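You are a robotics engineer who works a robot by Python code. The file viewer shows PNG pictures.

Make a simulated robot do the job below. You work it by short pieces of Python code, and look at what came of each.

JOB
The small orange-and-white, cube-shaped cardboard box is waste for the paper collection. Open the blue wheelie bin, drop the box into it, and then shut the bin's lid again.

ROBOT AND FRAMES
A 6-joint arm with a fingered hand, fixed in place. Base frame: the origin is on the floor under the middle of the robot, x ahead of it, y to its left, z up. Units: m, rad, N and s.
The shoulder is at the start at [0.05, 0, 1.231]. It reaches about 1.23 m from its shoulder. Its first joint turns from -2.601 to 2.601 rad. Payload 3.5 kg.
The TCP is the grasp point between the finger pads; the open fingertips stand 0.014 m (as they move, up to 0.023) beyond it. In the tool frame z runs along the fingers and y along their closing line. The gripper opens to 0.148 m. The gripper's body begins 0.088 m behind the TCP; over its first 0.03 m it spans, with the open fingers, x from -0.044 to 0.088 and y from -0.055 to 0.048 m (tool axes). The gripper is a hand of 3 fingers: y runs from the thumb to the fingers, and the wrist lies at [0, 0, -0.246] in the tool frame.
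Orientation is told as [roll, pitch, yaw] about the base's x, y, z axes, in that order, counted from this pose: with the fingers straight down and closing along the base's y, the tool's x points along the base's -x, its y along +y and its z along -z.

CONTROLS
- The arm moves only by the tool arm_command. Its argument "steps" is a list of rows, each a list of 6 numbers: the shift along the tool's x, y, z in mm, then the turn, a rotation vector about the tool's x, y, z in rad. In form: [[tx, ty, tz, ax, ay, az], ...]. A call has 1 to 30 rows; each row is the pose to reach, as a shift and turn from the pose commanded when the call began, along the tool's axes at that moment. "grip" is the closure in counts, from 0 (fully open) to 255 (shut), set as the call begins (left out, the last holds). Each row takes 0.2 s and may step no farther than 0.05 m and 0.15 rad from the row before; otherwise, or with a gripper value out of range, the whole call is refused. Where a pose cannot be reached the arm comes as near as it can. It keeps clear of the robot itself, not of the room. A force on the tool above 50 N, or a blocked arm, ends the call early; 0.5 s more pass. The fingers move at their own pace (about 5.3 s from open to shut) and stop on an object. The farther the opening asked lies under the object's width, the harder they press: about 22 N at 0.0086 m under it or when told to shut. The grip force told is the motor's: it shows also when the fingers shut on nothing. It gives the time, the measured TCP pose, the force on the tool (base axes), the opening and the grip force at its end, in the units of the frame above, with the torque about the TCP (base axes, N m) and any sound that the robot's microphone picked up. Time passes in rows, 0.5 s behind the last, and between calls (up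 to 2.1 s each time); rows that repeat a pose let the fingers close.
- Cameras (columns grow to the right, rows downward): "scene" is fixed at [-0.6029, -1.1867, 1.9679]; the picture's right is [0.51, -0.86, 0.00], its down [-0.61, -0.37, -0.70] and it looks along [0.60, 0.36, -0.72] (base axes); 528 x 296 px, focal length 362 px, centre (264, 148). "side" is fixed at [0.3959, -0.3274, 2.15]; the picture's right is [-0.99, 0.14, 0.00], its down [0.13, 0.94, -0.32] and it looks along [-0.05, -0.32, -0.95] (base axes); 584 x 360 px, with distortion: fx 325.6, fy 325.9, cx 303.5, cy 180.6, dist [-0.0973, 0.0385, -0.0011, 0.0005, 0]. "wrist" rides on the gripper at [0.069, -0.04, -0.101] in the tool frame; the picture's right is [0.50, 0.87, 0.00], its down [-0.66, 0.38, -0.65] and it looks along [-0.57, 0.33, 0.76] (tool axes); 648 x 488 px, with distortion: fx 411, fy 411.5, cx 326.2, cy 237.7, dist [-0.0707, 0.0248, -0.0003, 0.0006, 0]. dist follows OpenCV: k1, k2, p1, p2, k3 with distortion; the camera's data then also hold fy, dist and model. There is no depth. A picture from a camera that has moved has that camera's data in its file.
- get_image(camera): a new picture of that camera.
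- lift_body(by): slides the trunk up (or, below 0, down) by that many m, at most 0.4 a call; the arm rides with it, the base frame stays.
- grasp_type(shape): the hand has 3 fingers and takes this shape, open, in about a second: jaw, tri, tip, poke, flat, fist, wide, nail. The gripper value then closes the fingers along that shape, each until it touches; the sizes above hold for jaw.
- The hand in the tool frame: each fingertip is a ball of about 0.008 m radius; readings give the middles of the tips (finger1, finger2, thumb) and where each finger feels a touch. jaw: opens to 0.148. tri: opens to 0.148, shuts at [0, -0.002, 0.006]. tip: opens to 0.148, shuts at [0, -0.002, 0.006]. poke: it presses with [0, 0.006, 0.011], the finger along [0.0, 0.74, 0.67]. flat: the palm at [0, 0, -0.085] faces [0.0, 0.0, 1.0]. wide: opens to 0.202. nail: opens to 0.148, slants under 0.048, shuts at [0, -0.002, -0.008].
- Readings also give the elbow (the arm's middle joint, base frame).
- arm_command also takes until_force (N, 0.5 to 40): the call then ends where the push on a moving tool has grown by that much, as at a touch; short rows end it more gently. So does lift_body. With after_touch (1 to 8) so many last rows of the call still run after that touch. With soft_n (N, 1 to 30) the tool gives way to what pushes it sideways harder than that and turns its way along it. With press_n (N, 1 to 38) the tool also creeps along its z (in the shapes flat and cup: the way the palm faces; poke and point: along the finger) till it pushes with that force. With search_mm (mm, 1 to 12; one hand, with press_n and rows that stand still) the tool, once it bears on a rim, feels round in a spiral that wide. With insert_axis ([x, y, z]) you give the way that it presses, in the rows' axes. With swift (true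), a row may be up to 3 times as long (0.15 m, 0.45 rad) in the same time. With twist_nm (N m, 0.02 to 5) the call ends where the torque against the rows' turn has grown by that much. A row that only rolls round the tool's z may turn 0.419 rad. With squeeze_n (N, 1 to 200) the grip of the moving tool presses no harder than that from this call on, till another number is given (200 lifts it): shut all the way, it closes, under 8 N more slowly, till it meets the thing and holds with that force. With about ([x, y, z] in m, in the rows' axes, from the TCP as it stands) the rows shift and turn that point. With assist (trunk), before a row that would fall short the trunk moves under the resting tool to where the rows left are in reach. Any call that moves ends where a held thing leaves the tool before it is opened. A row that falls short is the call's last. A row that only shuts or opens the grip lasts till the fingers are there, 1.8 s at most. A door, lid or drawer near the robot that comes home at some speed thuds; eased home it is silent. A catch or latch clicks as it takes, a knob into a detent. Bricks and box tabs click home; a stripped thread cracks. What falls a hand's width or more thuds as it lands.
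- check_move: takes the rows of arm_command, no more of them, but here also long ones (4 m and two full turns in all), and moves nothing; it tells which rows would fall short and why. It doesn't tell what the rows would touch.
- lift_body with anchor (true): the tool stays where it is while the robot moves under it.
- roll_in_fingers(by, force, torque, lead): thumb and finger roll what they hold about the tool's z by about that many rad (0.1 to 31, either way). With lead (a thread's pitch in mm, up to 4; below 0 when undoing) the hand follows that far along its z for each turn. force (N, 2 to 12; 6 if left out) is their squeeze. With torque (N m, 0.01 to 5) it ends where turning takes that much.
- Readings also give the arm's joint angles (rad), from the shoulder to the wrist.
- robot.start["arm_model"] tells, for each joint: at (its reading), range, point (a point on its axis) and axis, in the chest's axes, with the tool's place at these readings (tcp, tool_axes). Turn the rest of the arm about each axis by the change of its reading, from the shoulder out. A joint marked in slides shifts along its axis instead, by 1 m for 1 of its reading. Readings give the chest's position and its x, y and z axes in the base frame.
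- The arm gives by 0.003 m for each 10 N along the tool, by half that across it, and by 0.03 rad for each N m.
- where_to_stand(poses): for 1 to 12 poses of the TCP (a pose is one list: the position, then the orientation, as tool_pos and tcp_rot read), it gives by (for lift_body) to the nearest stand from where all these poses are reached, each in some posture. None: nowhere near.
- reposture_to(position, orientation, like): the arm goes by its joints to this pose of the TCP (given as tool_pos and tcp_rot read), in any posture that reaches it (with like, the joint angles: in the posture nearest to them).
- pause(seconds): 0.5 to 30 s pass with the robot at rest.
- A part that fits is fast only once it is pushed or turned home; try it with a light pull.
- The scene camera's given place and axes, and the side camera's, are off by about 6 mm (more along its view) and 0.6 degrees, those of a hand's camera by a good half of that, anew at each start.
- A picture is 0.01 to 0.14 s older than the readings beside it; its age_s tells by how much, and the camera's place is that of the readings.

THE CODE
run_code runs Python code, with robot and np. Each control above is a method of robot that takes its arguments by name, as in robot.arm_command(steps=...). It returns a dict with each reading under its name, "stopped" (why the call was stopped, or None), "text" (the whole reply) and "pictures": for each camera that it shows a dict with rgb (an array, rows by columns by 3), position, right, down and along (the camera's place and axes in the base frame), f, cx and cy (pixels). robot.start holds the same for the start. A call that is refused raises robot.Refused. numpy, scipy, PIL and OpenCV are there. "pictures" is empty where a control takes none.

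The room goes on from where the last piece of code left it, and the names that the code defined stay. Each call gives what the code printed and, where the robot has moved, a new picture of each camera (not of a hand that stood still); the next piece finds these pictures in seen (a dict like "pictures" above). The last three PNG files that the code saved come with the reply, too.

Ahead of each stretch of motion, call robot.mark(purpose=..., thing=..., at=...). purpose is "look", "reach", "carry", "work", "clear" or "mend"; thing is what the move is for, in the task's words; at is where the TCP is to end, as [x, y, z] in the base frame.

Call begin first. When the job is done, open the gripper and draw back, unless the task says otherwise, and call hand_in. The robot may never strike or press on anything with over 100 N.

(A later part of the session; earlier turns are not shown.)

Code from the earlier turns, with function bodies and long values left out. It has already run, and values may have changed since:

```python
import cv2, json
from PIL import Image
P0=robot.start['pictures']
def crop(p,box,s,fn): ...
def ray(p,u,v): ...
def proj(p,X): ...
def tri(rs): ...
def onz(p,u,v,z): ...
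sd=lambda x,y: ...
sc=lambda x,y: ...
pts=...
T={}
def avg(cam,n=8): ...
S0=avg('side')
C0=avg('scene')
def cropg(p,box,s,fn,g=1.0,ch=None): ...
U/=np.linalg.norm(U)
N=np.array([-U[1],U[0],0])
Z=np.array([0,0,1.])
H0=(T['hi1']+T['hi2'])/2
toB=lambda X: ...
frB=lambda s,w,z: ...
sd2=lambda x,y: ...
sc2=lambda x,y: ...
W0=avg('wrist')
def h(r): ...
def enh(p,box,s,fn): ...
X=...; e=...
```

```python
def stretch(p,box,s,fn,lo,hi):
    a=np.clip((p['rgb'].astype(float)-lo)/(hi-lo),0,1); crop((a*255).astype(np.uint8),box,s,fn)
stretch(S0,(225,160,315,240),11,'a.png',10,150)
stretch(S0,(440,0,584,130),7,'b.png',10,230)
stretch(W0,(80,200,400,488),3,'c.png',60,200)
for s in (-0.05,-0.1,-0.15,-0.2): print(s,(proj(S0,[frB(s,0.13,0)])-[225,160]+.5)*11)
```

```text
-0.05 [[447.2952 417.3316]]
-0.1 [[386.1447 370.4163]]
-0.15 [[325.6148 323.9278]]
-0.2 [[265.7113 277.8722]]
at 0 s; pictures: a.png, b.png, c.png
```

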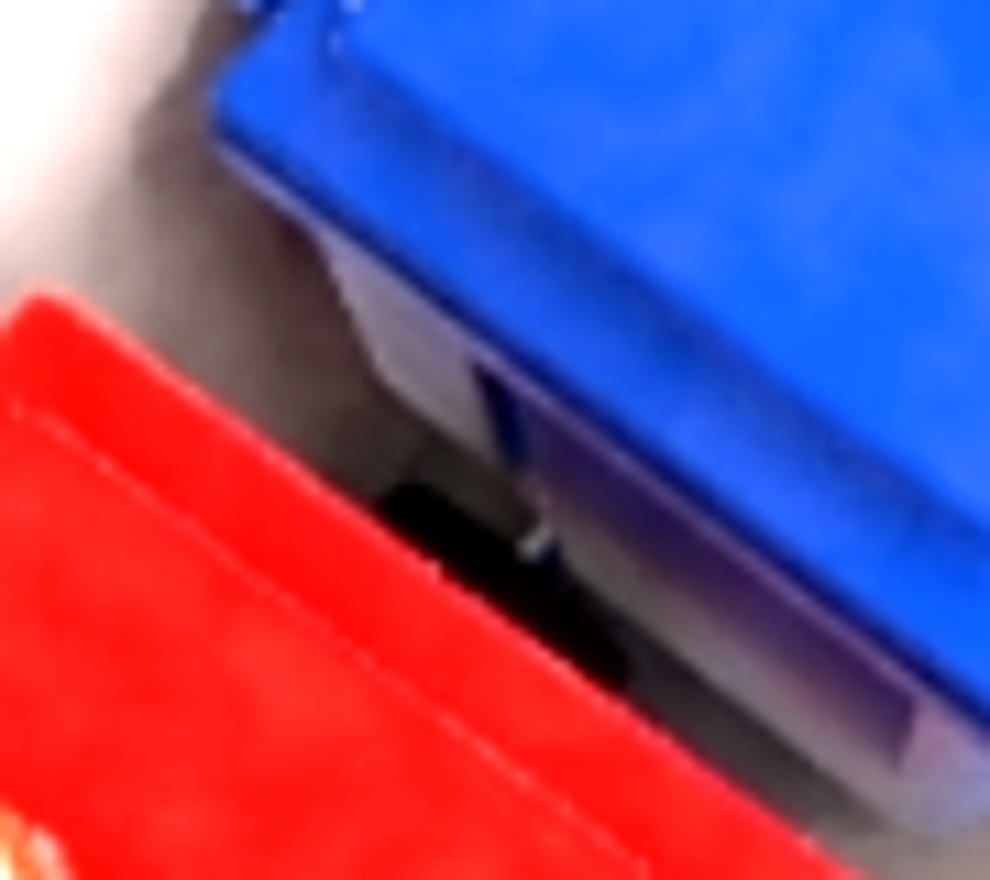

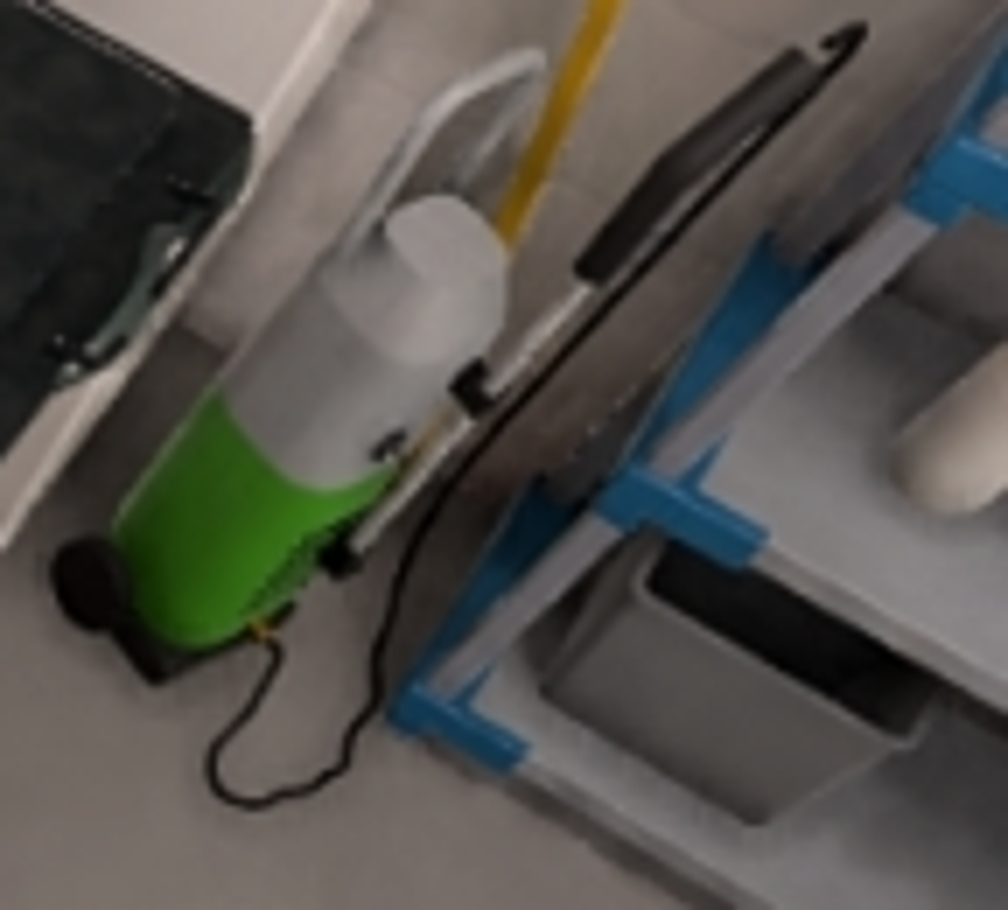

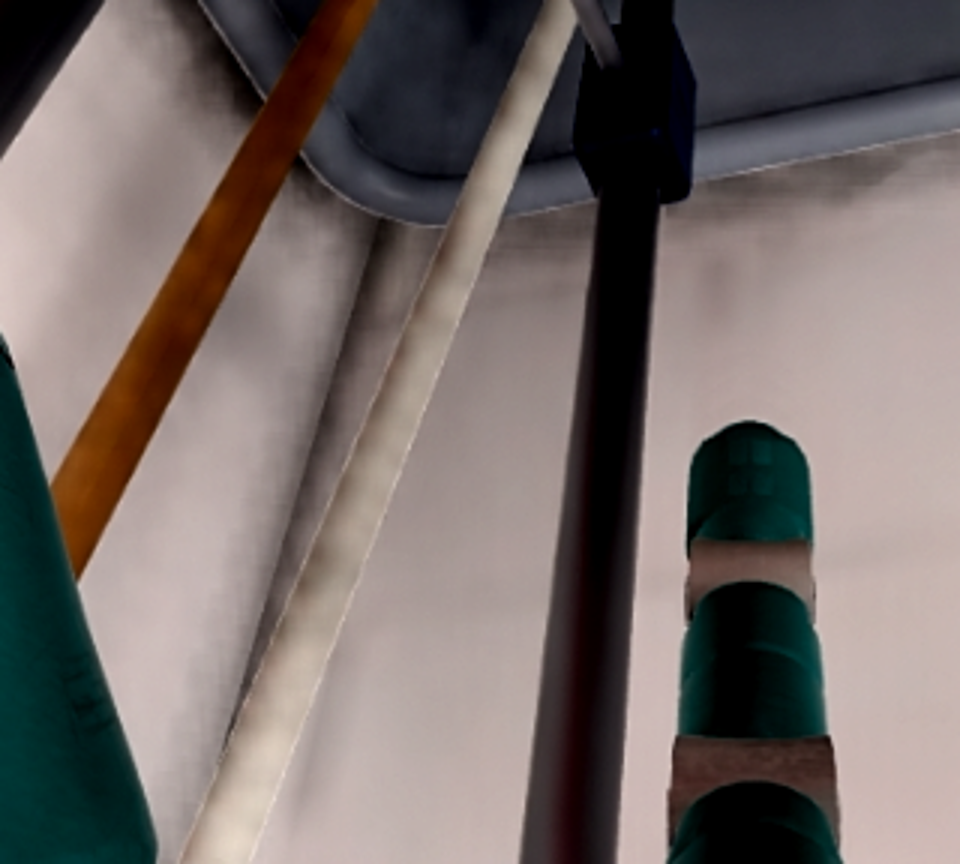

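```python
from scipy.spatial.transform import Rotation as Rot, Slerp
from scipy.optimize import least_squares
AM=robot.start['arm_model']; Q0=np.array(AM['at']); R0=np.diag([-1.,1,-1])
def fk(q,cz):
    p=np.array(AM['tcp']);R=np.array(AM['tool_axes']).T
    for i in range(6,-1,-1):
        a=np.array(AM['axis'][i]);d=q[i]-Q0[i]
        if i==1: continue
        if AM['slides'][i]: p=p+a*d
        else:
            M=Rot.from_rotvec(a/np.linalg.norm(a)*d).as_matrix();o=np.array(AM['point'][i]);p=o+M@(p-o);R=M@R
    return p+[0,0,cz],R
Rx=lambda a:Rot.from_rotvec([a,0,0]).as_matrix();Ry=lambda a:Rot.from_rotvec([0,a,0]).as_matrix();Rz=lambda a:Rot.from_rotvec([0,0,a]).as_matrix()
LW=0.2457
# ideal model: j=(yaw,r,j5,j6,j7)
Cfix=(Rz(-Q0[0])@Rx(Q0[4])@Ry(-Q0[5])@Rx(Q0[6])).T@R0; print(Cfix); Cfix=Cfix.round()
def FK(j,zw):
    R=Rz(-j[0])@Rx(j[2])@Ry(-j[3])@Rx(j[4])@Cfix
    return np.array([0.05+j[1]*np.cos(j[0]),-j[1]*np.sin(j[0]),zw])+LW*R[:,2],R
def IK(p,R,sg=-1):
    w=p-LW*R[:,2];yaw=np.arctan2(-w[1],w[0]-.05);r=np.hypot(w[1],w[0]-.05)
    a,b,c=Rot.from_matrix(Rz(yaw)@R@Cfix.T).as_euler('XYX')
    wrap=lambda x:(x+np.pi)%(2*np.pi)-np.pi
    return (np.array([yaw,r,a,-b,c]) if sg<0 else np.array([yaw,r,wrap(a+np.pi),b,wrap(c+np.pi)])),w[2]
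def meas(r): return np.array(r['tool_pos']),Rot.from_euler('xyz',r['tcp_rot']).as_matrix()@R0
print(IK(*meas(robot.start)))
def Rzy(z,y):
    z=z/np.linalg.norm(z);y=y-z*(y@z);y=y/np.linalg.norm(y);return np.stack([np.cross(y,z),y,z],1)
def Ropen(ph,up=1):
    ph=np.radians(ph);return Rzy(-N*np.cos(ph)+Z*np.sin(ph),up*(N*np.sin(ph)+Z*np.cos(ph)))
for up in (1,-1):
  for s,z,ph in [(.52,.8,-10),(.46,.8,-10),(.38,1.06,40),(.2,1.08,45),(.02,1.07,40)]:
    print(up,s,ph,IK(frB(s,0,z),Ropen(ph,up)),IK(frB(s,0,z),Ropen(ph,up),1)[0])
bc=np.mean([T[k] for k in('t1','t2','t3','t4')],0);e1=T['t4']-T['t1']+T['t3']-T['t2'];e2=T['t2']-T['t1']+T['t3']-T['t4'];print(bc,toB(bc),e1/2,np.linalg.norm(e1/2),e2/2,np.linalg.norm(e2/2))
for y in (e1,-e1,e2,-e2): print(y/2,IK(bc,Rzy(-Z,y)))
for up in (1,-1):
    print('fork',up,IK(frB(0,.19,1.0),Rzy(-U-.35*N,-up*N)),IK(frB(.4,.19,.95),Rzy(-U-.6*N-.2*Z,up*Z)))
```

```text
[[-0.0003 -0.0013  1.    ]
 [ 1.      0.0003  0.0003]
 [-0.0003  1.      0.0013]]
(array([ 0.1649,  0.8345, -0.0031, -1.5713, -1.7357]), np.float64(1.2314987715013923))
1 0.52 -10 (array([ 1.853 ,  0.5021,  1.371 , -1.065 , -1.473 ]), np.float64(0.8426653572527648)) [ 1.853   0.5021 -1.7706  1.065   1.6686]
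1 0.46 -10 (array([ 1.755 ,  0.5342,  1.3586, -0.9691, -1.4494]), np.float64(0.8426653572527648)) [ 1.755   0.5342 -1.783   0.9691  1.6922]
1 0.38 40 (array([ 1.5778,  0.6208,  2.4434, -0.9957, -2.1459]), np.float64(0.9020670843000174)) [ 1.5778  0.6208 -0.6982  0.9957  0.9957]
1 0.2 45 (array([ 1.3992,  0.7711,  2.6259, -0.949 , -2.3698]), np.float64(0.9062638638624654)) [ 1.3992  0.7711 -0.5157  0.949   0.7718]
1 0.02 40 (array([ 1.2962,  0.9123,  2.6228, -0.8334, -2.4375]), np.float64(0.9120670843000174)) [ 1.2962  0.9123 -0.5188  0.8334  0.7041]
-1 0.52 -10 (array([ 1.853 ,  0.5021,  1.371 , -1.065 ,  1.6686]), np.float64(0.8426653572527648)) [ 1.853   0.5021 -1.7706  1.065  -1.473 ]
-1 0.46 -10 (array([ 1.755 ,  0.5342,  1.3586, -0.9691,  1.6922]), np.float64(0.8426653572527648)) [ 1.755   0.5342 -1.783   0.9691 -1.4494]
-1 0.38 40 (array([ 1.5778,  0.6208,  2.4434, -0.9957,  0.9957]), np.float64(0.9020670843000174)) [ 1.5778  0.6208 -0.6982  0.9957 -2.1459]
-1 0.2 45 (array([ 1.3992,  0.7711,  2.6259, -0.949 ,  0.7718]), np.float64(0.9062638638624654)) [ 1.3992  0.7711 -0.5157  0.949  -2.3698]
-1 0.02 40 (array([ 1.2962,  0.9123,  2.6228, -0.8334,  0.7041]), np.float64(0.9120670843000174)) [ 1.2962  0.9123 -0.5188  0.8334 -2.4375]
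[ 0.6799 -0.5137  0.9611] [0.2013 0.5283 0.9611] [ 0.0722  0.0247 -0.0013] 0.07634112339108029 [-0.0253  0.0836 -0.006 ] 0.08760630754835519
[ 0.0722  0.0247 -0.0013] (array([ 0.6841,  0.8128,  0.    , -1.5708, -1.0135]), np.float64(1.206828806930953))
[-0.0722 -0.0247  0.0013] (array([ 0.6841,  0.8128,  0.    , -1.5708,  2.1281]), np.float64(1.206828806930953))
[-0.0253  0.0836 -0.006 ] (array([ 0.6841,  0.8128,  0.    , -1.5708, -2.549 ]), np.float64(1.206828806930953))
[ 0.0253 -0.0836  0.006 ] (array([ 0.6841,  0.8128,  0.    , -1.5708,  0.5926]), np.float64(1.206828806930953))
fork 1 (array([ 0.8129,  0.9279, -1.5708, -1.2177,  0.    ]), np.float64(1.0)) (array([ 0.8778,  0.486 , -1.3629, -0.9594,  1.4503]), np.float64(0.9915308800773592))
fork -1 (array([ 0.8129,  0.9279, -1.5708, -1.2177,  3.1416]), np.float64(1.0)) (array([ 0.8778,  0.486 , -1.3629, -0.9594, -1.6913]), np.float64(0.9915308800773592))
at 0 s; pictures: none, as the robot has not moved
```

```python
CMD={'p':np.array([0.8725,-0.1374,0.9858]),'R':R0.copy()}
def rows(poses):
    return [list(np.r_[1000*CMD['R'].T@(p-CMD['p']),Rot.from_matrix(CMD['R'].T@R).as_rotvec()]) for p,R in poses]
def stepmax(poses):
    ps=[(CMD['p'],CMD['R'])]+list(poses)
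    return max(np.linalg.norm(a[0]-b[0]) for a,b in zip(ps,ps[1:])),max(Rot.from_matrix(a[1].T@b[1]).magnitude() for a,b in zip(ps,ps[1:]))
def show(r):
    global LAST; LAST=r; print(r['text']); p,R=meas(r)
    print('B tcp',toB(p),'err',p-CMD['p'],Rot.from_matrix(R@CMD['R'].T).as_rotvec()); print('B tips',toB(p+np.array(r['fingertips'])@R.T))
def go(poses,**k):
    r=robot.arm_command(steps=[[float(x) for x in q] for q in rows(poses)],**k)
    if r['stopped']: CMD['p'],CMD['R']=meas(r)
    else: CMD['p'],CMD['R']=poses[-1][0].copy(),poses[-1][1].copy()
    show(r); return r
def lift(by,**k):
    z0=LAST['chest position'][2]; r=robot.lift_body(by=float(by),**k); CMD['p']=CMD['p']+Z*(r['chest position'][2]-z0); show(r); return r
def ss(t,a=0,b=1):
    t=np.clip((t-a)/(b-a),0,1); return t*t*(3-2*t)
j0,zw=IK(CMD['p'],CMD['R']); j1,_=IK(frB(.52,0,.8),Ropen(-10))
n=24;poses=[]
for i in range(1,n+1):
    t=i/n; f=np.array([ss(t,.12,1),ss(t,0,.55),ss(t,.25,1),ss(t,.3,1),ss(t,.25,1)]); poses.append(FK(j0+(j1-j0)*f,zw))
print(stepmax(poses)); print(toB(np.array([p for p,R in poses])))
c=robot.check_move(steps=rows(poses))['text'];print(c)
if 'fall short' not in c or 'no row' in c:
    robot.mark(purpose='reach',thing="blue wheelie bin's lid handle",at=list(map(float,frB(.46,0,.8))))
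    go(poses,grip=145)
```

```text
(np.float64(0.060719710782082666), 0.20179216159254526)
[[ 0.34    0.9259  0.9858]
 [ 0.3523  0.917   0.9858]
 [ 0.3708  0.9032  0.9858]
 [ 0.3885  0.8776  0.9858]
 [ 0.4021  0.8377  0.9858]
 [ 0.4137  0.7871  0.9858]
 [ 0.4263  0.7317  0.9858]
 [ 0.4408  0.6775  0.9861]
 [ 0.4547  0.6273  0.9871]
 [ 0.466   0.5817  0.9896]
 [ 0.4723  0.54    0.9945]
 [ 0.4715  0.5001  1.0023]
 [ 0.4622  0.4585  1.0136]
 [ 0.4477  0.4119  1.0283]
 [ 0.4367  0.3608  1.0461]
 [ 0.431   0.306   1.0664]
 [ 0.4317  0.2493  1.0882]
 [ 0.4391  0.1932  1.1102]
 [ 0.4522  0.1403  1.1313]
 [ 0.4693  0.0933  1.1503]
 [ 0.4876  0.0542  1.1663]
 [ 0.5041  0.0248  1.1784]
 [ 0.5157  0.0064  1.1861]
 [ 0.52   -0.      1.1888]]
every row is in reach
fingertips at the last pose, as now bent (base frame): [[0.139, -0.614, 1.228], [0.037, -0.714, 1.228], [0.073, -0.649, 1.107]]
Traceback (most recent call last):
  File "code8", line 28, in <module>
    go(poses,grip=145)
    ~~^^^^^^^^^^^^^^^^
  File "code8", line 12, in go
    r=robot.arm_command(steps=[[float(x) for x in q] for q in rows(poses)],**k)
Refused: row 6 steps farther than a row can; nothing moved
at 0 s; pictures: scene, wrist, side
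```

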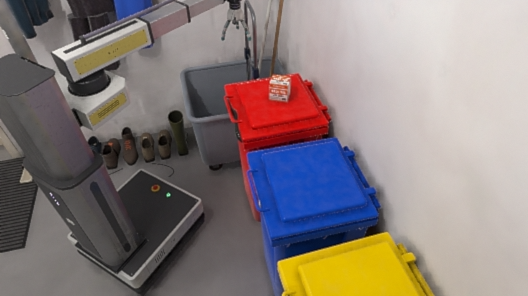

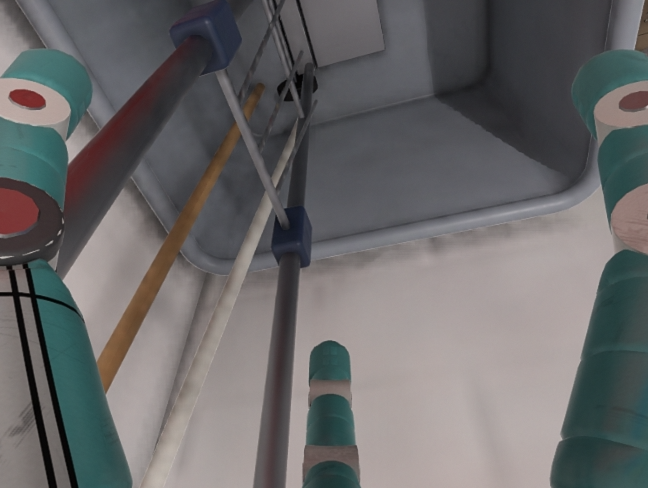

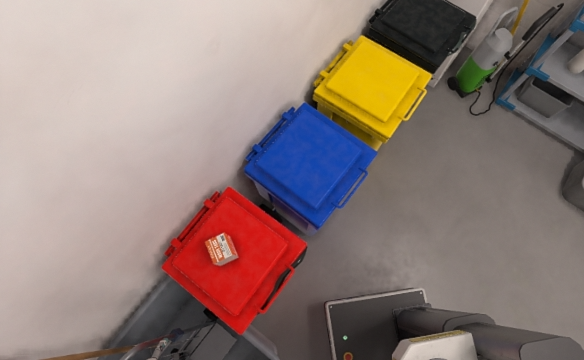

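```python
def resample(fn,n=None,dp=0.046,dr=0.138,ramp=2.0):
    ts=np.linspace(0,1,401);P=[fn(t) for t in ts]
    d=np.r_[0,np.cumsum([max(np.linalg.norm(a[0]-b[0])/dp,Rot.from_matrix(a[1].T@b[1]).magnitude()/dr)+1e-9 for a,b in zip(P,P[1:])])]
    if n is None: n=int(np.ceil(d[-1]+ramp))
    k=np.arange(n)+.5; v=np.minimum(1,np.minimum(k,n-k)/ramp); u=np.cumsum(v)/v.sum()*d[-1]
    return [fn(t) for t in np.interp(u,d,ts)]
poses=resample(lambda t:FK(j0+(j1-j0)*np.array([ss(t,.12,1),ss(t,0,.55),ss(t,.2,1),ss(t,.25,1),ss(t,.2,1)]),zw))
print(len(poses),stepmax(poses))
c=robot.check_move(steps=rows(poses))['text'];print(c)
if 'every row' in c: go(poses,grip=145)
```

```text
26 (np.float64(0.045385193137079914), 0.1361494639884598)
every row is in reach
fingertips at the last pose, as now bent (base frame): [[0.139, -0.614, 1.228], [0.037, -0.714, 1.228], [0.073, -0.649, 1.107]]
time_s: 5.7
tool_pos: [0.0798, -0.6557, 1.1889]
tcp_rot: [1.397, 0.002, -2.363]
wrist_force: [-0.2, -0.2, -0.2]
torque: [-0.03, 0.01, 0.0]
opening: 0.064
grip_force: 0.1
shape: jaw
fingertips: [[0.0346, 0.0204, 0.0055], [-0.0336, 0.0203, 0.006], [-0.0008, -0.0399, 0.0064]]
joint angles: [1.854, 0.0, 0.028, 0.035, 1.372, -1.07, -1.475]
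elbow: [-0.0617, -0.3829, 1.2323]
joints allow a turn about the tool's z of: [4.363, -1.396]
trunk travel left (down, up): [-0.746, 0.224]
chest position: [0.0002, -0.0, 1.2317]
chest axes: [[1.0, 0.0, 0.0001], [0.0, 1.0, 0.0002], [-0.0001, -0.0002, 1.0]]
B tcp [ 0.5194 -0.      1.1889] err [ 0.0004 -0.0005  0.0001] [ 0.0009 -0.0019  0.0043]
B tips [[ 0.5106  0.0346  1.2081]
 [ 0.5098 -0.0336  1.2078]
 [ 0.52   -0.0008  1.1485]]
at 6 s; pictures: scene, wrist, side
```

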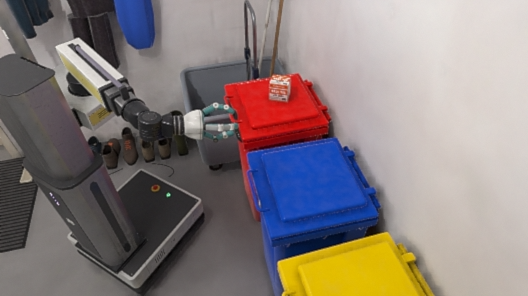

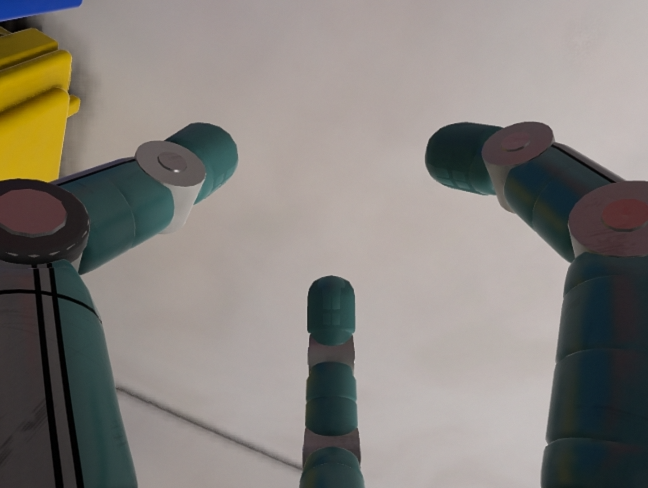

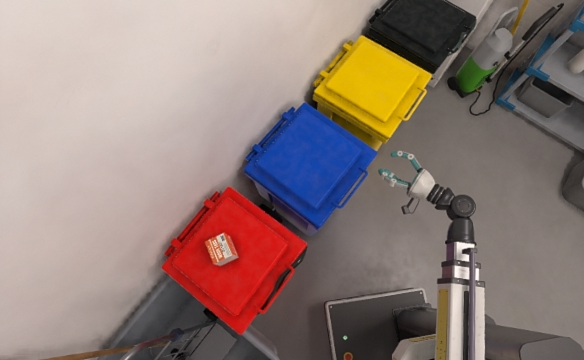

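```python
from PIL import ImageDraw
def over(p,pts,box,s,fn,g=0.8,lines=()):
    a=((p['rgb']/255.)**g*255).astype(np.uint8); im=Image.fromarray(a).crop(box); im=im.resize((im.width*s,im.height*s),Image.BICUBIC); d=ImageDraw.Draw(im)
    f=lambda X:(proj(p,X)+.5-np.array(box[:2]))*s
    if len(pts):
        for u,v in f(pts): d.line([u-6,v,u+6,v],fill=(255,255,0)); d.line([u,v-6,u,v+6],fill=(255,255,0))
    for a,b in lines: d.line([tuple(x) for x in f(np.linspace(a,b,20))],fill=(0,255,0))
    im.save(fn)
def tips(r): p,R=meas(r); return p+np.array(r['fingertips'])@R.T
S1=avg('side');C1=avg('scene');W1=avg('wrist');r1=LAST
p,R=meas(r1);ex=np.r_[tips(r1),[p-LW*R[:,2],p-.085*R[:,2],p+R@[.069,-.04,-.101]]]
over(S1,ex,(370,140,490,260),9,'a.png');over(C1,ex,(125,90,250,155),10,'b.png');over(W1,tips(r1),(0,0,648,488),2,'c.png')
print(onz(W1,118,387,2.5),toB(onz(W1,118,387,2.5)),toB(onz(W1,300,468,2.5)))
```

```text
[ 7.6684 20.2705  2.5   ] [10.1745 20.0566  2.5   ] [-0.8674 -3.0633  2.5   ]
at 6 s; pictures: a.png, b.png, c.png
```

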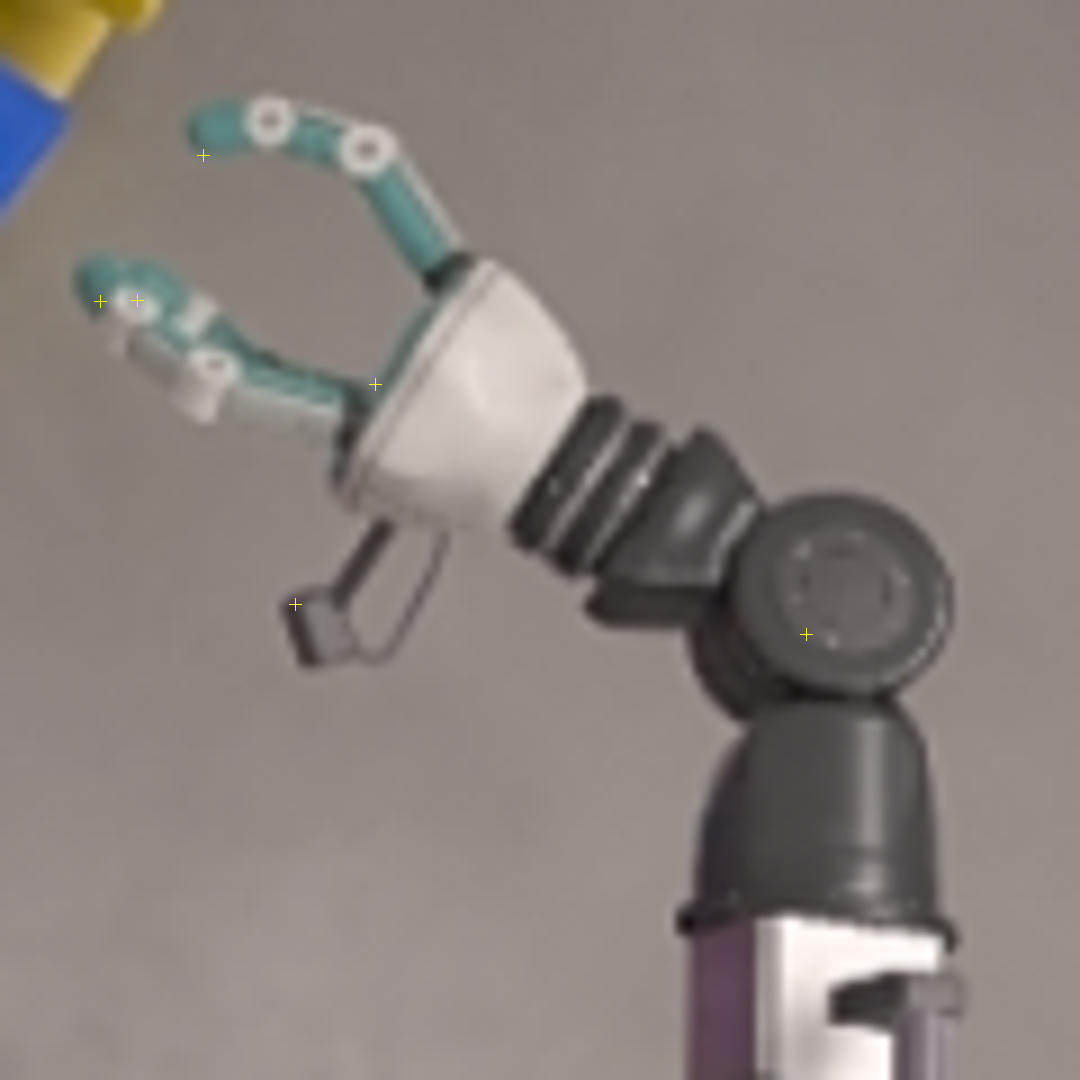

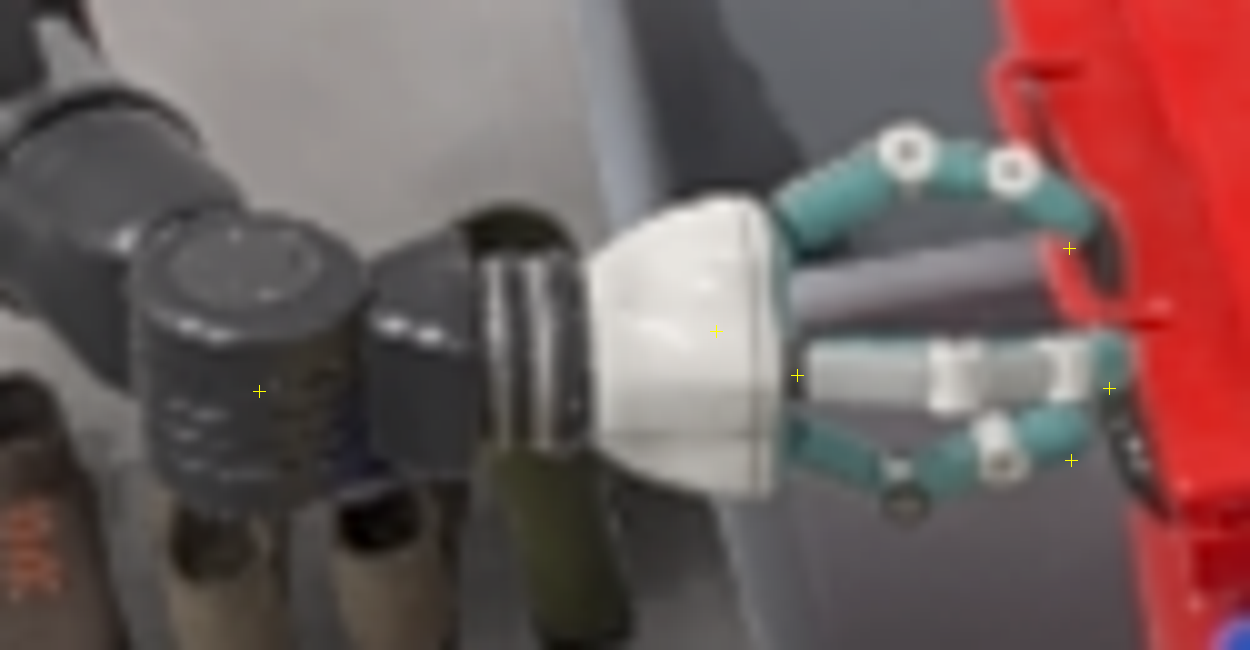

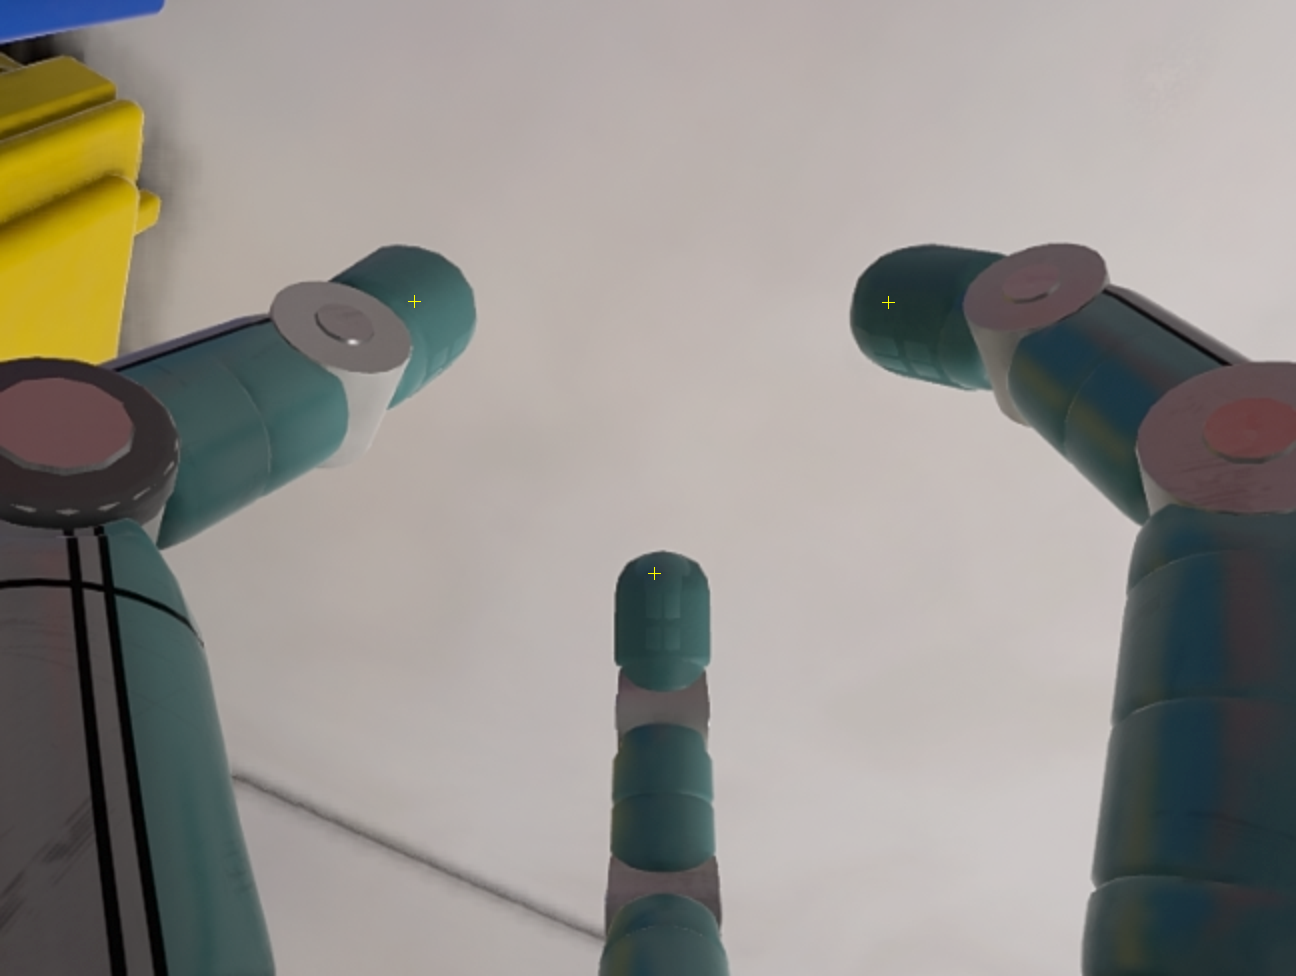

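```python
obsS=[(tips(r1)[0],(370+100/9-.5,140+278/9-.5)),(tips(r1)[1],(370+212/9-.5,140+130/9-.5))]
obsC=[(tips(r1)[i],(125+u/10-.5,90+v/10-.5)) for i,(u,v) in enumerate([(1075,215),(1105,355),(1068,425)])]
pairs={k:(sd(*a),sc(*b)) for k,(a,b) in pts.items() if not k.startswith('bx')}
for k,a,b in [('t1',(462,172),(530,368)),('t2',(595,518),(232,340)),('t3',(292,672),(283,203)),('t4',(155,318),(570,222)),('b2',(700,568),(226,603)),('b1',(560,218),(527,648))]: pairs[k]=(sd2(*a),sc2(*b))
def adj(p,x):
    q=dict(p);M=Rot.from_rotvec(x[:3]).as_matrix()
    for k in('right','down','along'): q[k]=M@p[k]
    q['position']=p['position']+x[3:6];return q
def calib():
    def res(x):
        S=adj(S0,x[:6]);C=adj(C0,x[6:]);o=[x[:3]/.007,x[3:6]/.006,x[6:9]/.007,x[9:]/.006]
        o+=[(proj(S,X)[0]-uv)/.5 for X,uv in obsS]+[(proj(C,X)[0]-uv)/.5 for X,uv in obsC]
        zs=[]
        for k,(a,b) in pairs.items():
            X,e=tri([ray(S,*a),ray(C,*b)]);o+=[(proj(S,X)[0]-a)/.6,(proj(C,X)[0]-b)/.6]
            if k in('A','B','C','D','rA','rB','rC','rD'): zs.append(X[2])
        o.append((np.array(zs)-np.mean(zs))/.005)
        return np.concatenate(o)
    s=least_squares(res,np.zeros(12),x_scale=.01,diff_step=None);print(s.x,s.cost);return s.x
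XC=calib()
def retri():
    S=adj(S0,XC[:6]);C=adj(C0,XC[6:])
    for k,(a,b) in pairs.items():
        T[k],e=tri([ray(S,*a),ray(C,*b)]);print(k,T[k],toB(T[k]),round(e,4))
retri()
```

```text
[ 0.0065  0.0022  0.0087  0.001   0.0041 -0.0023 -0.0022  0.0056 -0.0039 -0.0034  0.0003 -0.0031] 12.005504274244894
A [ 0.2981 -0.5584  0.8013] [0.4363 0.2241 0.8013] 0.0009
B [-0.0136 -0.8642  0.7958] [ 0.4356 -0.2126  0.7958] 0.0004
C [ 0.2801 -1.1633  0.7987] [ 0.0164 -0.2117  0.7987] 0.0002
D [ 0.5859 -0.863   0.8053] [0.0173 0.2169 0.8053] 0.0009
h1 [ 0.1999 -0.6308  0.8155] [0.4532 0.1032 0.8155] 0.0018
h2 [ 0.0564 -0.7675  0.8144] [ 0.4557 -0.0949  0.8144] 0.0006
hi1 [ 0.525  -0.9552  0.8011] [-0.0061  0.1088  0.8011] 0.002
hi2 [ 0.3743 -1.1018  0.8027] [-0.0055 -0.1014  0.8027] 0.0011
hb1 [ 0.228  -0.6548  0.8068] [0.4164 0.1066 0.8068] 0.002
hb2 [ 0.0841 -0.7959  0.807 ] [ 0.4161 -0.095   0.807 ] 0.0016
in_A [ 0.2987 -0.6399  0.8329] [0.3776 0.1675 0.8329] 0.0012
in_B [ 0.0617 -0.8743  0.8314] [ 0.3757 -0.1658  0.8314] 0.0033
rA [ 0.6586 -0.1854  0.7985] [0.4509 0.7426 0.7985] 0.0006
rB [ 0.3569 -0.5     0.7978] [0.437  0.3069 0.7978] 0.0
rC [ 0.6623 -0.7893  0.7965] [0.0166 0.3229 0.7965] 0.0006
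rD [ 0.9596 -0.4776  0.8002] [0.0316 0.7535 0.8002] 0.0012
t1 [ 0.6651 -0.5621  0.9365] [0.177  0.4839 0.9365] 0.0002
t2 [ 0.6391 -0.4772  0.9323] [0.256  0.5246 0.9323] 0.0017
t3 [ 0.7128 -0.4518  0.9283] [0.2226 0.5952 0.9283] 0.0009
t4 [ 0.7394 -0.5367  0.9351] [0.1432 0.5547 0.9351] 0.0
b2 [ 0.6349 -0.476   0.8342] [0.2597 0.5225 0.8342] 0.0005
b1 [ 0.6635 -0.5674  0.8341] [0.1744 0.479  0.8341] 0.0001
at 6 s; pictures: none, as the robot has not moved
```

```python
robot.mark(purpose='reach',thing="blue wheelie bin's lid handle",at=list(map(float,frB(.46,0,.78))))
r2=lift(-0.4)
S2=avg('side');C2=avg('scene');W2=avg('wrist')
L=[(T['h1'],T['h2']),(T['A'],T['B'])]
over(S2,tips(r2),(325,150,415,240),12,'a.png');over(C2,tips(r2),(190,155,280,230),12,'b.png');over(W2,tips(r2),(0,0,648,488),2,'c.png',lines=L)
```

```text
time_s: 10.6
tool_pos: [0.0784, -0.6541, 0.7885]
tcp_rot: [1.395, 0.0, -2.364]
wrist_force: [0.5, 0.3, -0.5]
torque: [-0.07, 0.0, -0.01]
opening: 0.064
grip_force: 0.0
shape: jaw
fingertips: [[0.0346, 0.0204, 0.0055], [-0.0336, 0.0203, 0.006], [-0.0008, -0.0399, 0.0064]]
joint angles: [1.855, 0.0, 0.028, 0.035, 1.372, -1.07, -1.477]
elbow: [-0.0641, -0.3886, 0.8296]
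trunk travel left (down, up): [-0.346, 0.624]
chest position: [-0.0006, 0.0, 0.8314]
chest axes: [[1.0, 0.0, 0.0], [0.0, 1.0, 0.0], [0.0, 0.0, 1.0]]
B tcp [0.5215 0.0001 0.7885] err [-0.001   0.0011 -0.    ] [0.0009 0.0009 0.0033]
B tips [[ 0.5126  0.0347  0.8076]
 [ 0.5119 -0.0335  0.8074]
 [ 0.5222 -0.0007  0.7481]]
at 11 s; pictures: scene, wrist, side, a.png, b.png, c.png
```

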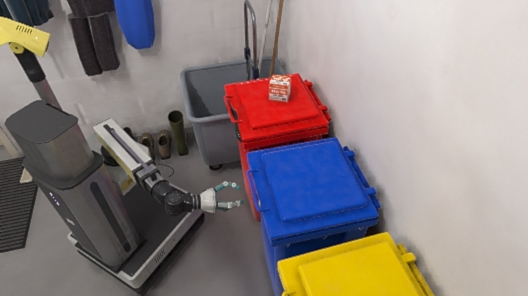

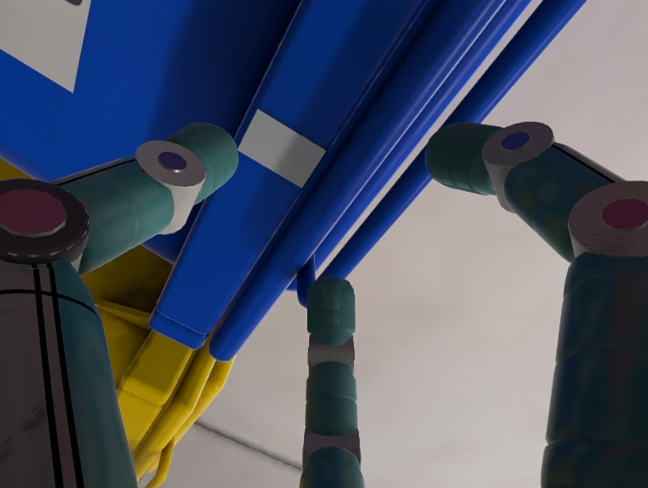

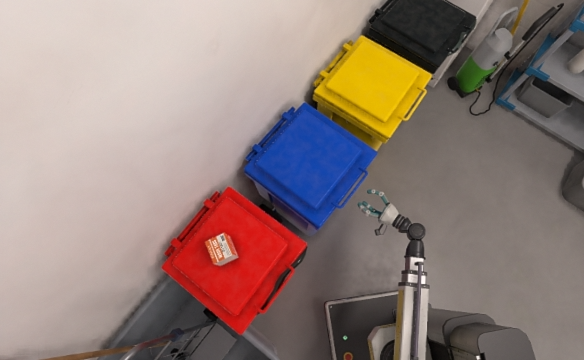

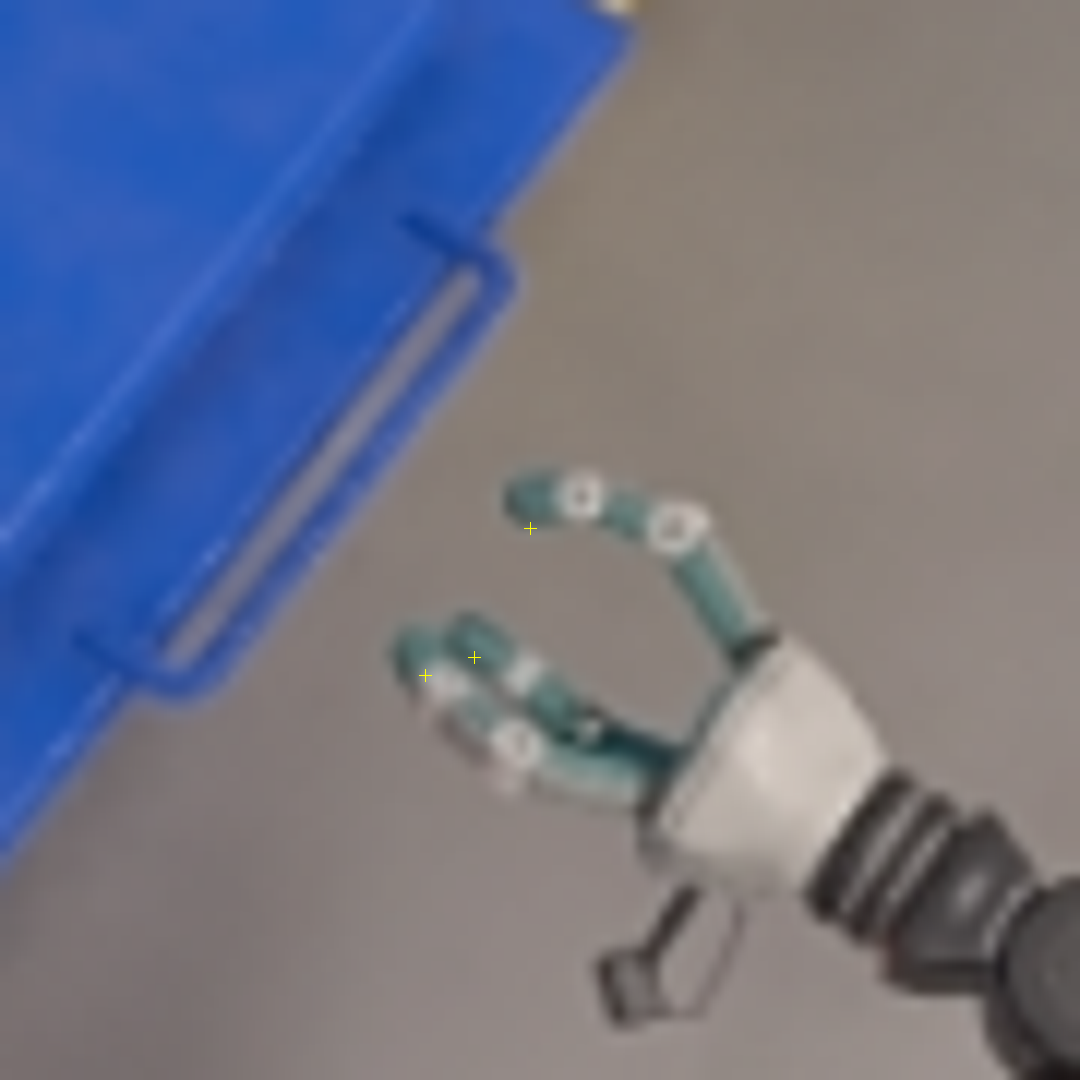

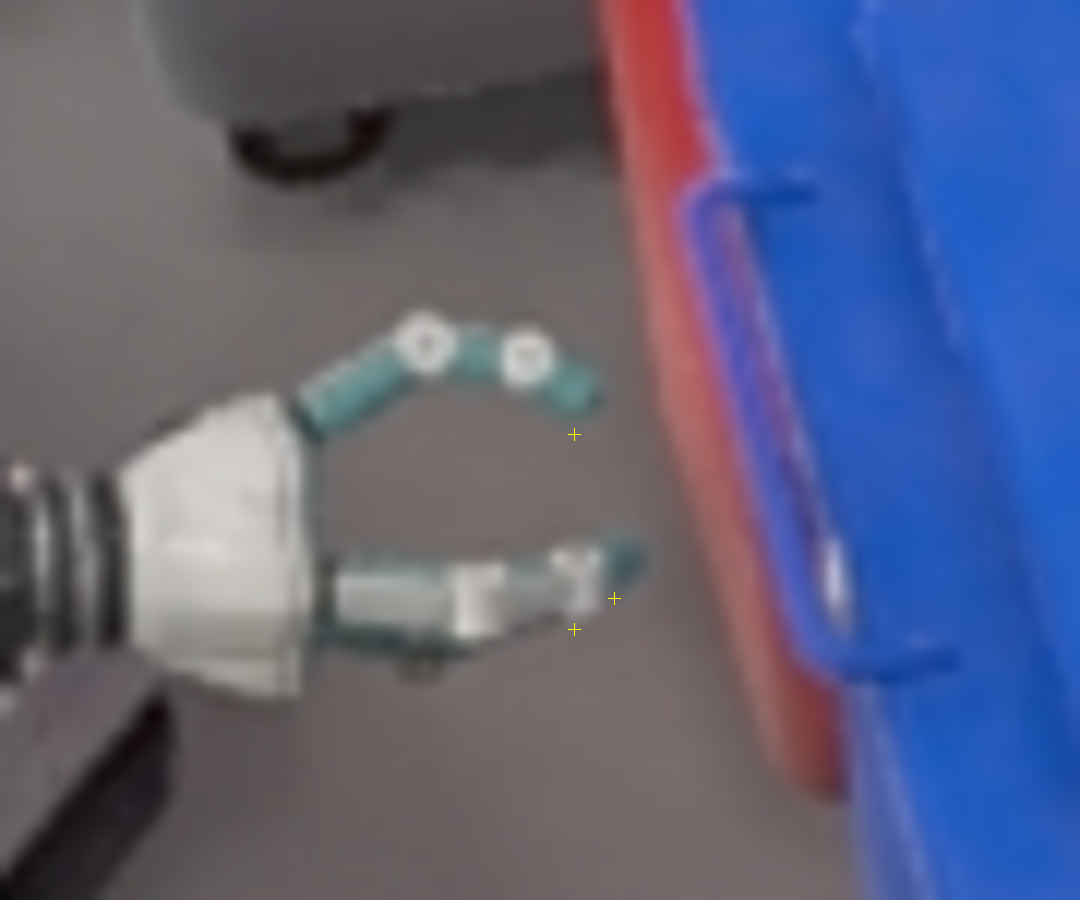

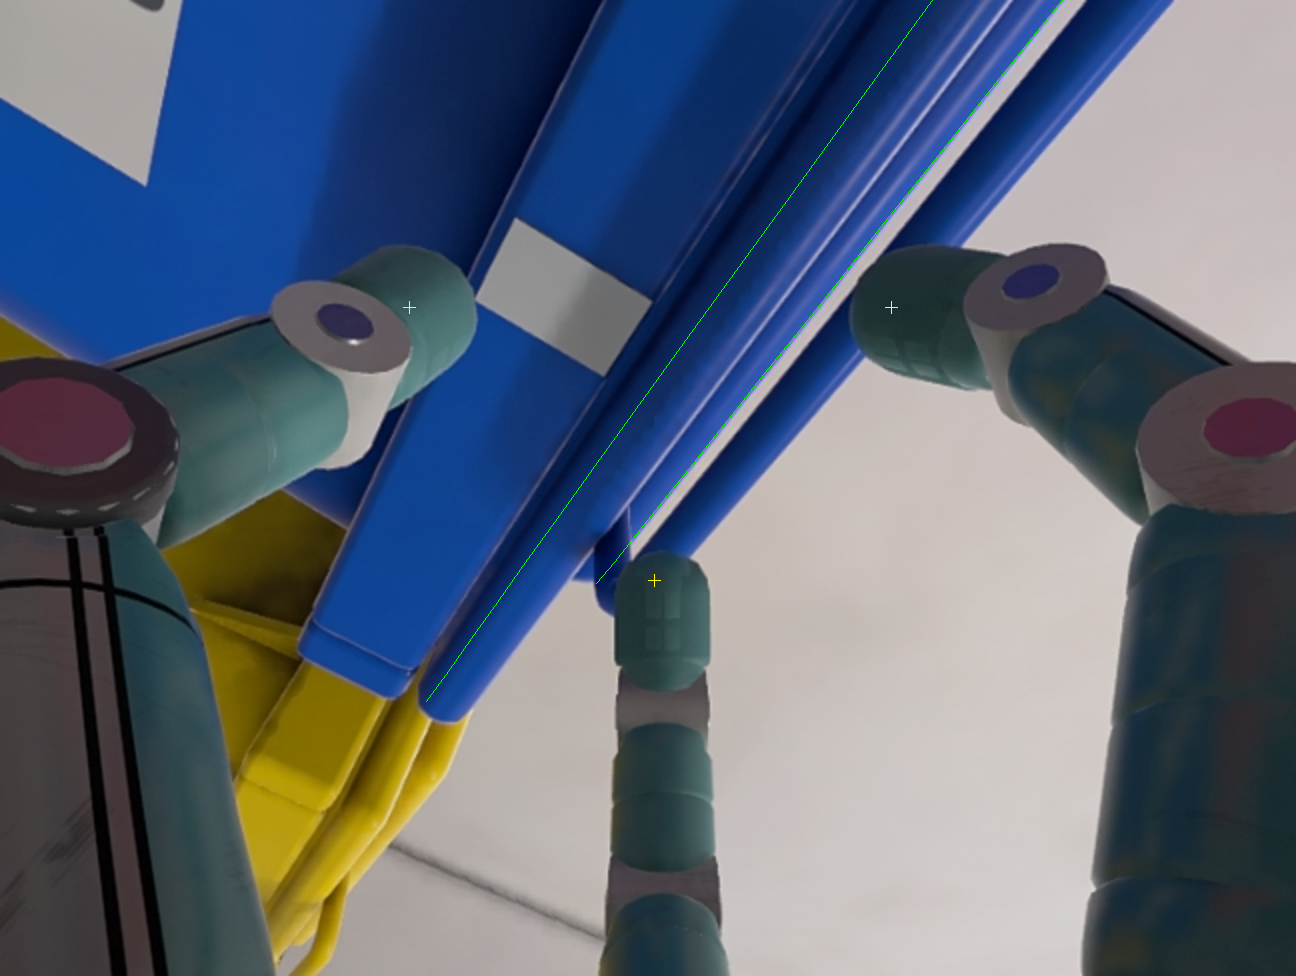

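```python
obsS+=[(tips(r2)[i],(325+u/12-.5,150+v/12-.5)) for i,(u,v) in enumerate([(418,650),(533,497),(470,637)])]
obsC+=[(tips(r2)[i],(190+u/12-.5,155+v/12-.5)) for i,(u,v) in enumerate([(576,392),(618,560)])]
XC=calib();retri()
w2=lambda x,y:(x/2-.5,y/2-.5)
def ons(p,u,v,s):
    o,d=ray(p,u,v);return toB(o+d*(s-toB(o)[0])/(d@N))
print(toB(W2['position']))
for k,uv,s in [('bar',(1128,0),.454),('bar',(935,235),.454),('bar',(690,530),.454),('bar lo',(1085,0),.454),('bar hi',(1172,0),.454),('lid top',(1012,0),.43),('lid top',(472,712),.43),('lid bot',(420,690),.43),('lid bot',(890,0),.43),('lid end',(440,720),.43),('rim top',(652,301),.42),('rim top',(410,685),.42),('rim bot',(517,219),.42),('rim bot',(302,655),.42),('panel top',(1065,0),.376)]:
    print(k,ons(W2,*w2(*uv),s))
cropg(W2,(130,230,350,488),5,'a.png',0.55);cropg(W2,(260,0,620,240),4,'b.png',0.55);cropg(C0,(255,195,395,265),10,'c.png',0.6)
```

```text
[ 0.0052  0.0036  0.0087  0.0014  0.0046 -0.0047 -0.0022  0.0069 -0.0039 -0.0029  0.     -0.0019] 14.018178169415734
A [ 0.2968 -0.559   0.8019] [0.4367 0.2227 0.8019] 0.0007
B [-0.0145 -0.8647  0.7963] [ 0.4359 -0.2135  0.7963] 0.0006
C [ 0.2789 -1.1635  0.7991] [ 0.0171 -0.2127  0.7991] 0.0003
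D [ 0.5844 -0.8633  0.8055] [0.0181 0.2155 0.8055] 0.0009
h1 [ 0.1988 -0.6313  0.8161] [0.4536 0.1021 0.8161] 0.002
h2 [ 0.0555 -0.768   0.815 ] [ 0.4561 -0.0959  0.815 ] 0.0004
hi1 [ 0.5236 -0.9556  0.8014] [-0.0053  0.1076  0.8014] 0.002
hi2 [ 0.373  -1.1021  0.803 ] [-0.0048 -0.1025  0.803 ] 0.0011
hb1 [ 0.2269 -0.6554  0.8074] [0.4167 0.1054 0.8074] 0.0018
hb2 [ 0.0832 -0.7964  0.8075] [ 0.4164 -0.096   0.8075] 0.0015
in_A [ 0.2975 -0.6405  0.8334] [0.3781 0.1662 0.8334] 0.0014
in_B [ 0.0608 -0.8747  0.8319] [ 0.3761 -0.1667  0.8319] 0.0034
rA [ 0.6563 -0.1869  0.7993] [0.4514 0.74   0.7993] 0.0004
rB [ 0.3555 -0.5008  0.7984] [0.4374 0.3054 0.7984] 0.0002
rC [ 0.6605 -0.7898  0.7967] [0.0175 0.3214 0.7967] 0.0007
rD [ 0.9569 -0.4785  0.8006] [0.0328 0.751  0.8006] 0.0011
t1 [ 0.6634 -0.5627  0.9368] [0.1778 0.4822 0.9368] 0.0003
t2 [ 0.6373 -0.4779  0.9326] [0.2566 0.5229 0.9326] 0.0017
t3 [ 0.7109 -0.4525  0.9287] [0.2233 0.5932 0.9287] 0.0008
t4 [ 0.7376 -0.5374  0.9353] [0.144  0.5529 0.9353] 0.0001
b2 [ 0.633  -0.4768  0.8347] [0.2605 0.5206 0.8347] 0.0005
b1 [ 0.6617 -0.5681  0.8345] [0.1752 0.4772 0.8345] 0.0001
[0.6265 0.0679 0.7675]
bar [0.454  0.0862 0.8247]
bar [0.454  0.0352 0.8252]
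bar [ 0.454  -0.0626  0.826 ]
bar lo [0.454  0.0822 0.8186]
bar hi [0.454  0.0901 0.8309]
lid top [0.43   0.0766 0.8137]
lid top [ 0.43   -0.2138  0.814 ]
lid bot [ 0.43   -0.2158  0.7918]
lid bot [0.43   0.0636 0.7931]
lid end [ 0.43   -0.2283  0.8054]
rim top [ 0.42   -0.0267  0.7869]
rim top [ 0.42   -0.2302  0.7884]
rim bot [ 0.42   -0.0268  0.7452]
rim bot [ 0.42   -0.2449  0.7436]
panel top [0.376  0.0861 0.8375]
at 11 s; pictures: a.png, b.png, c.png
```

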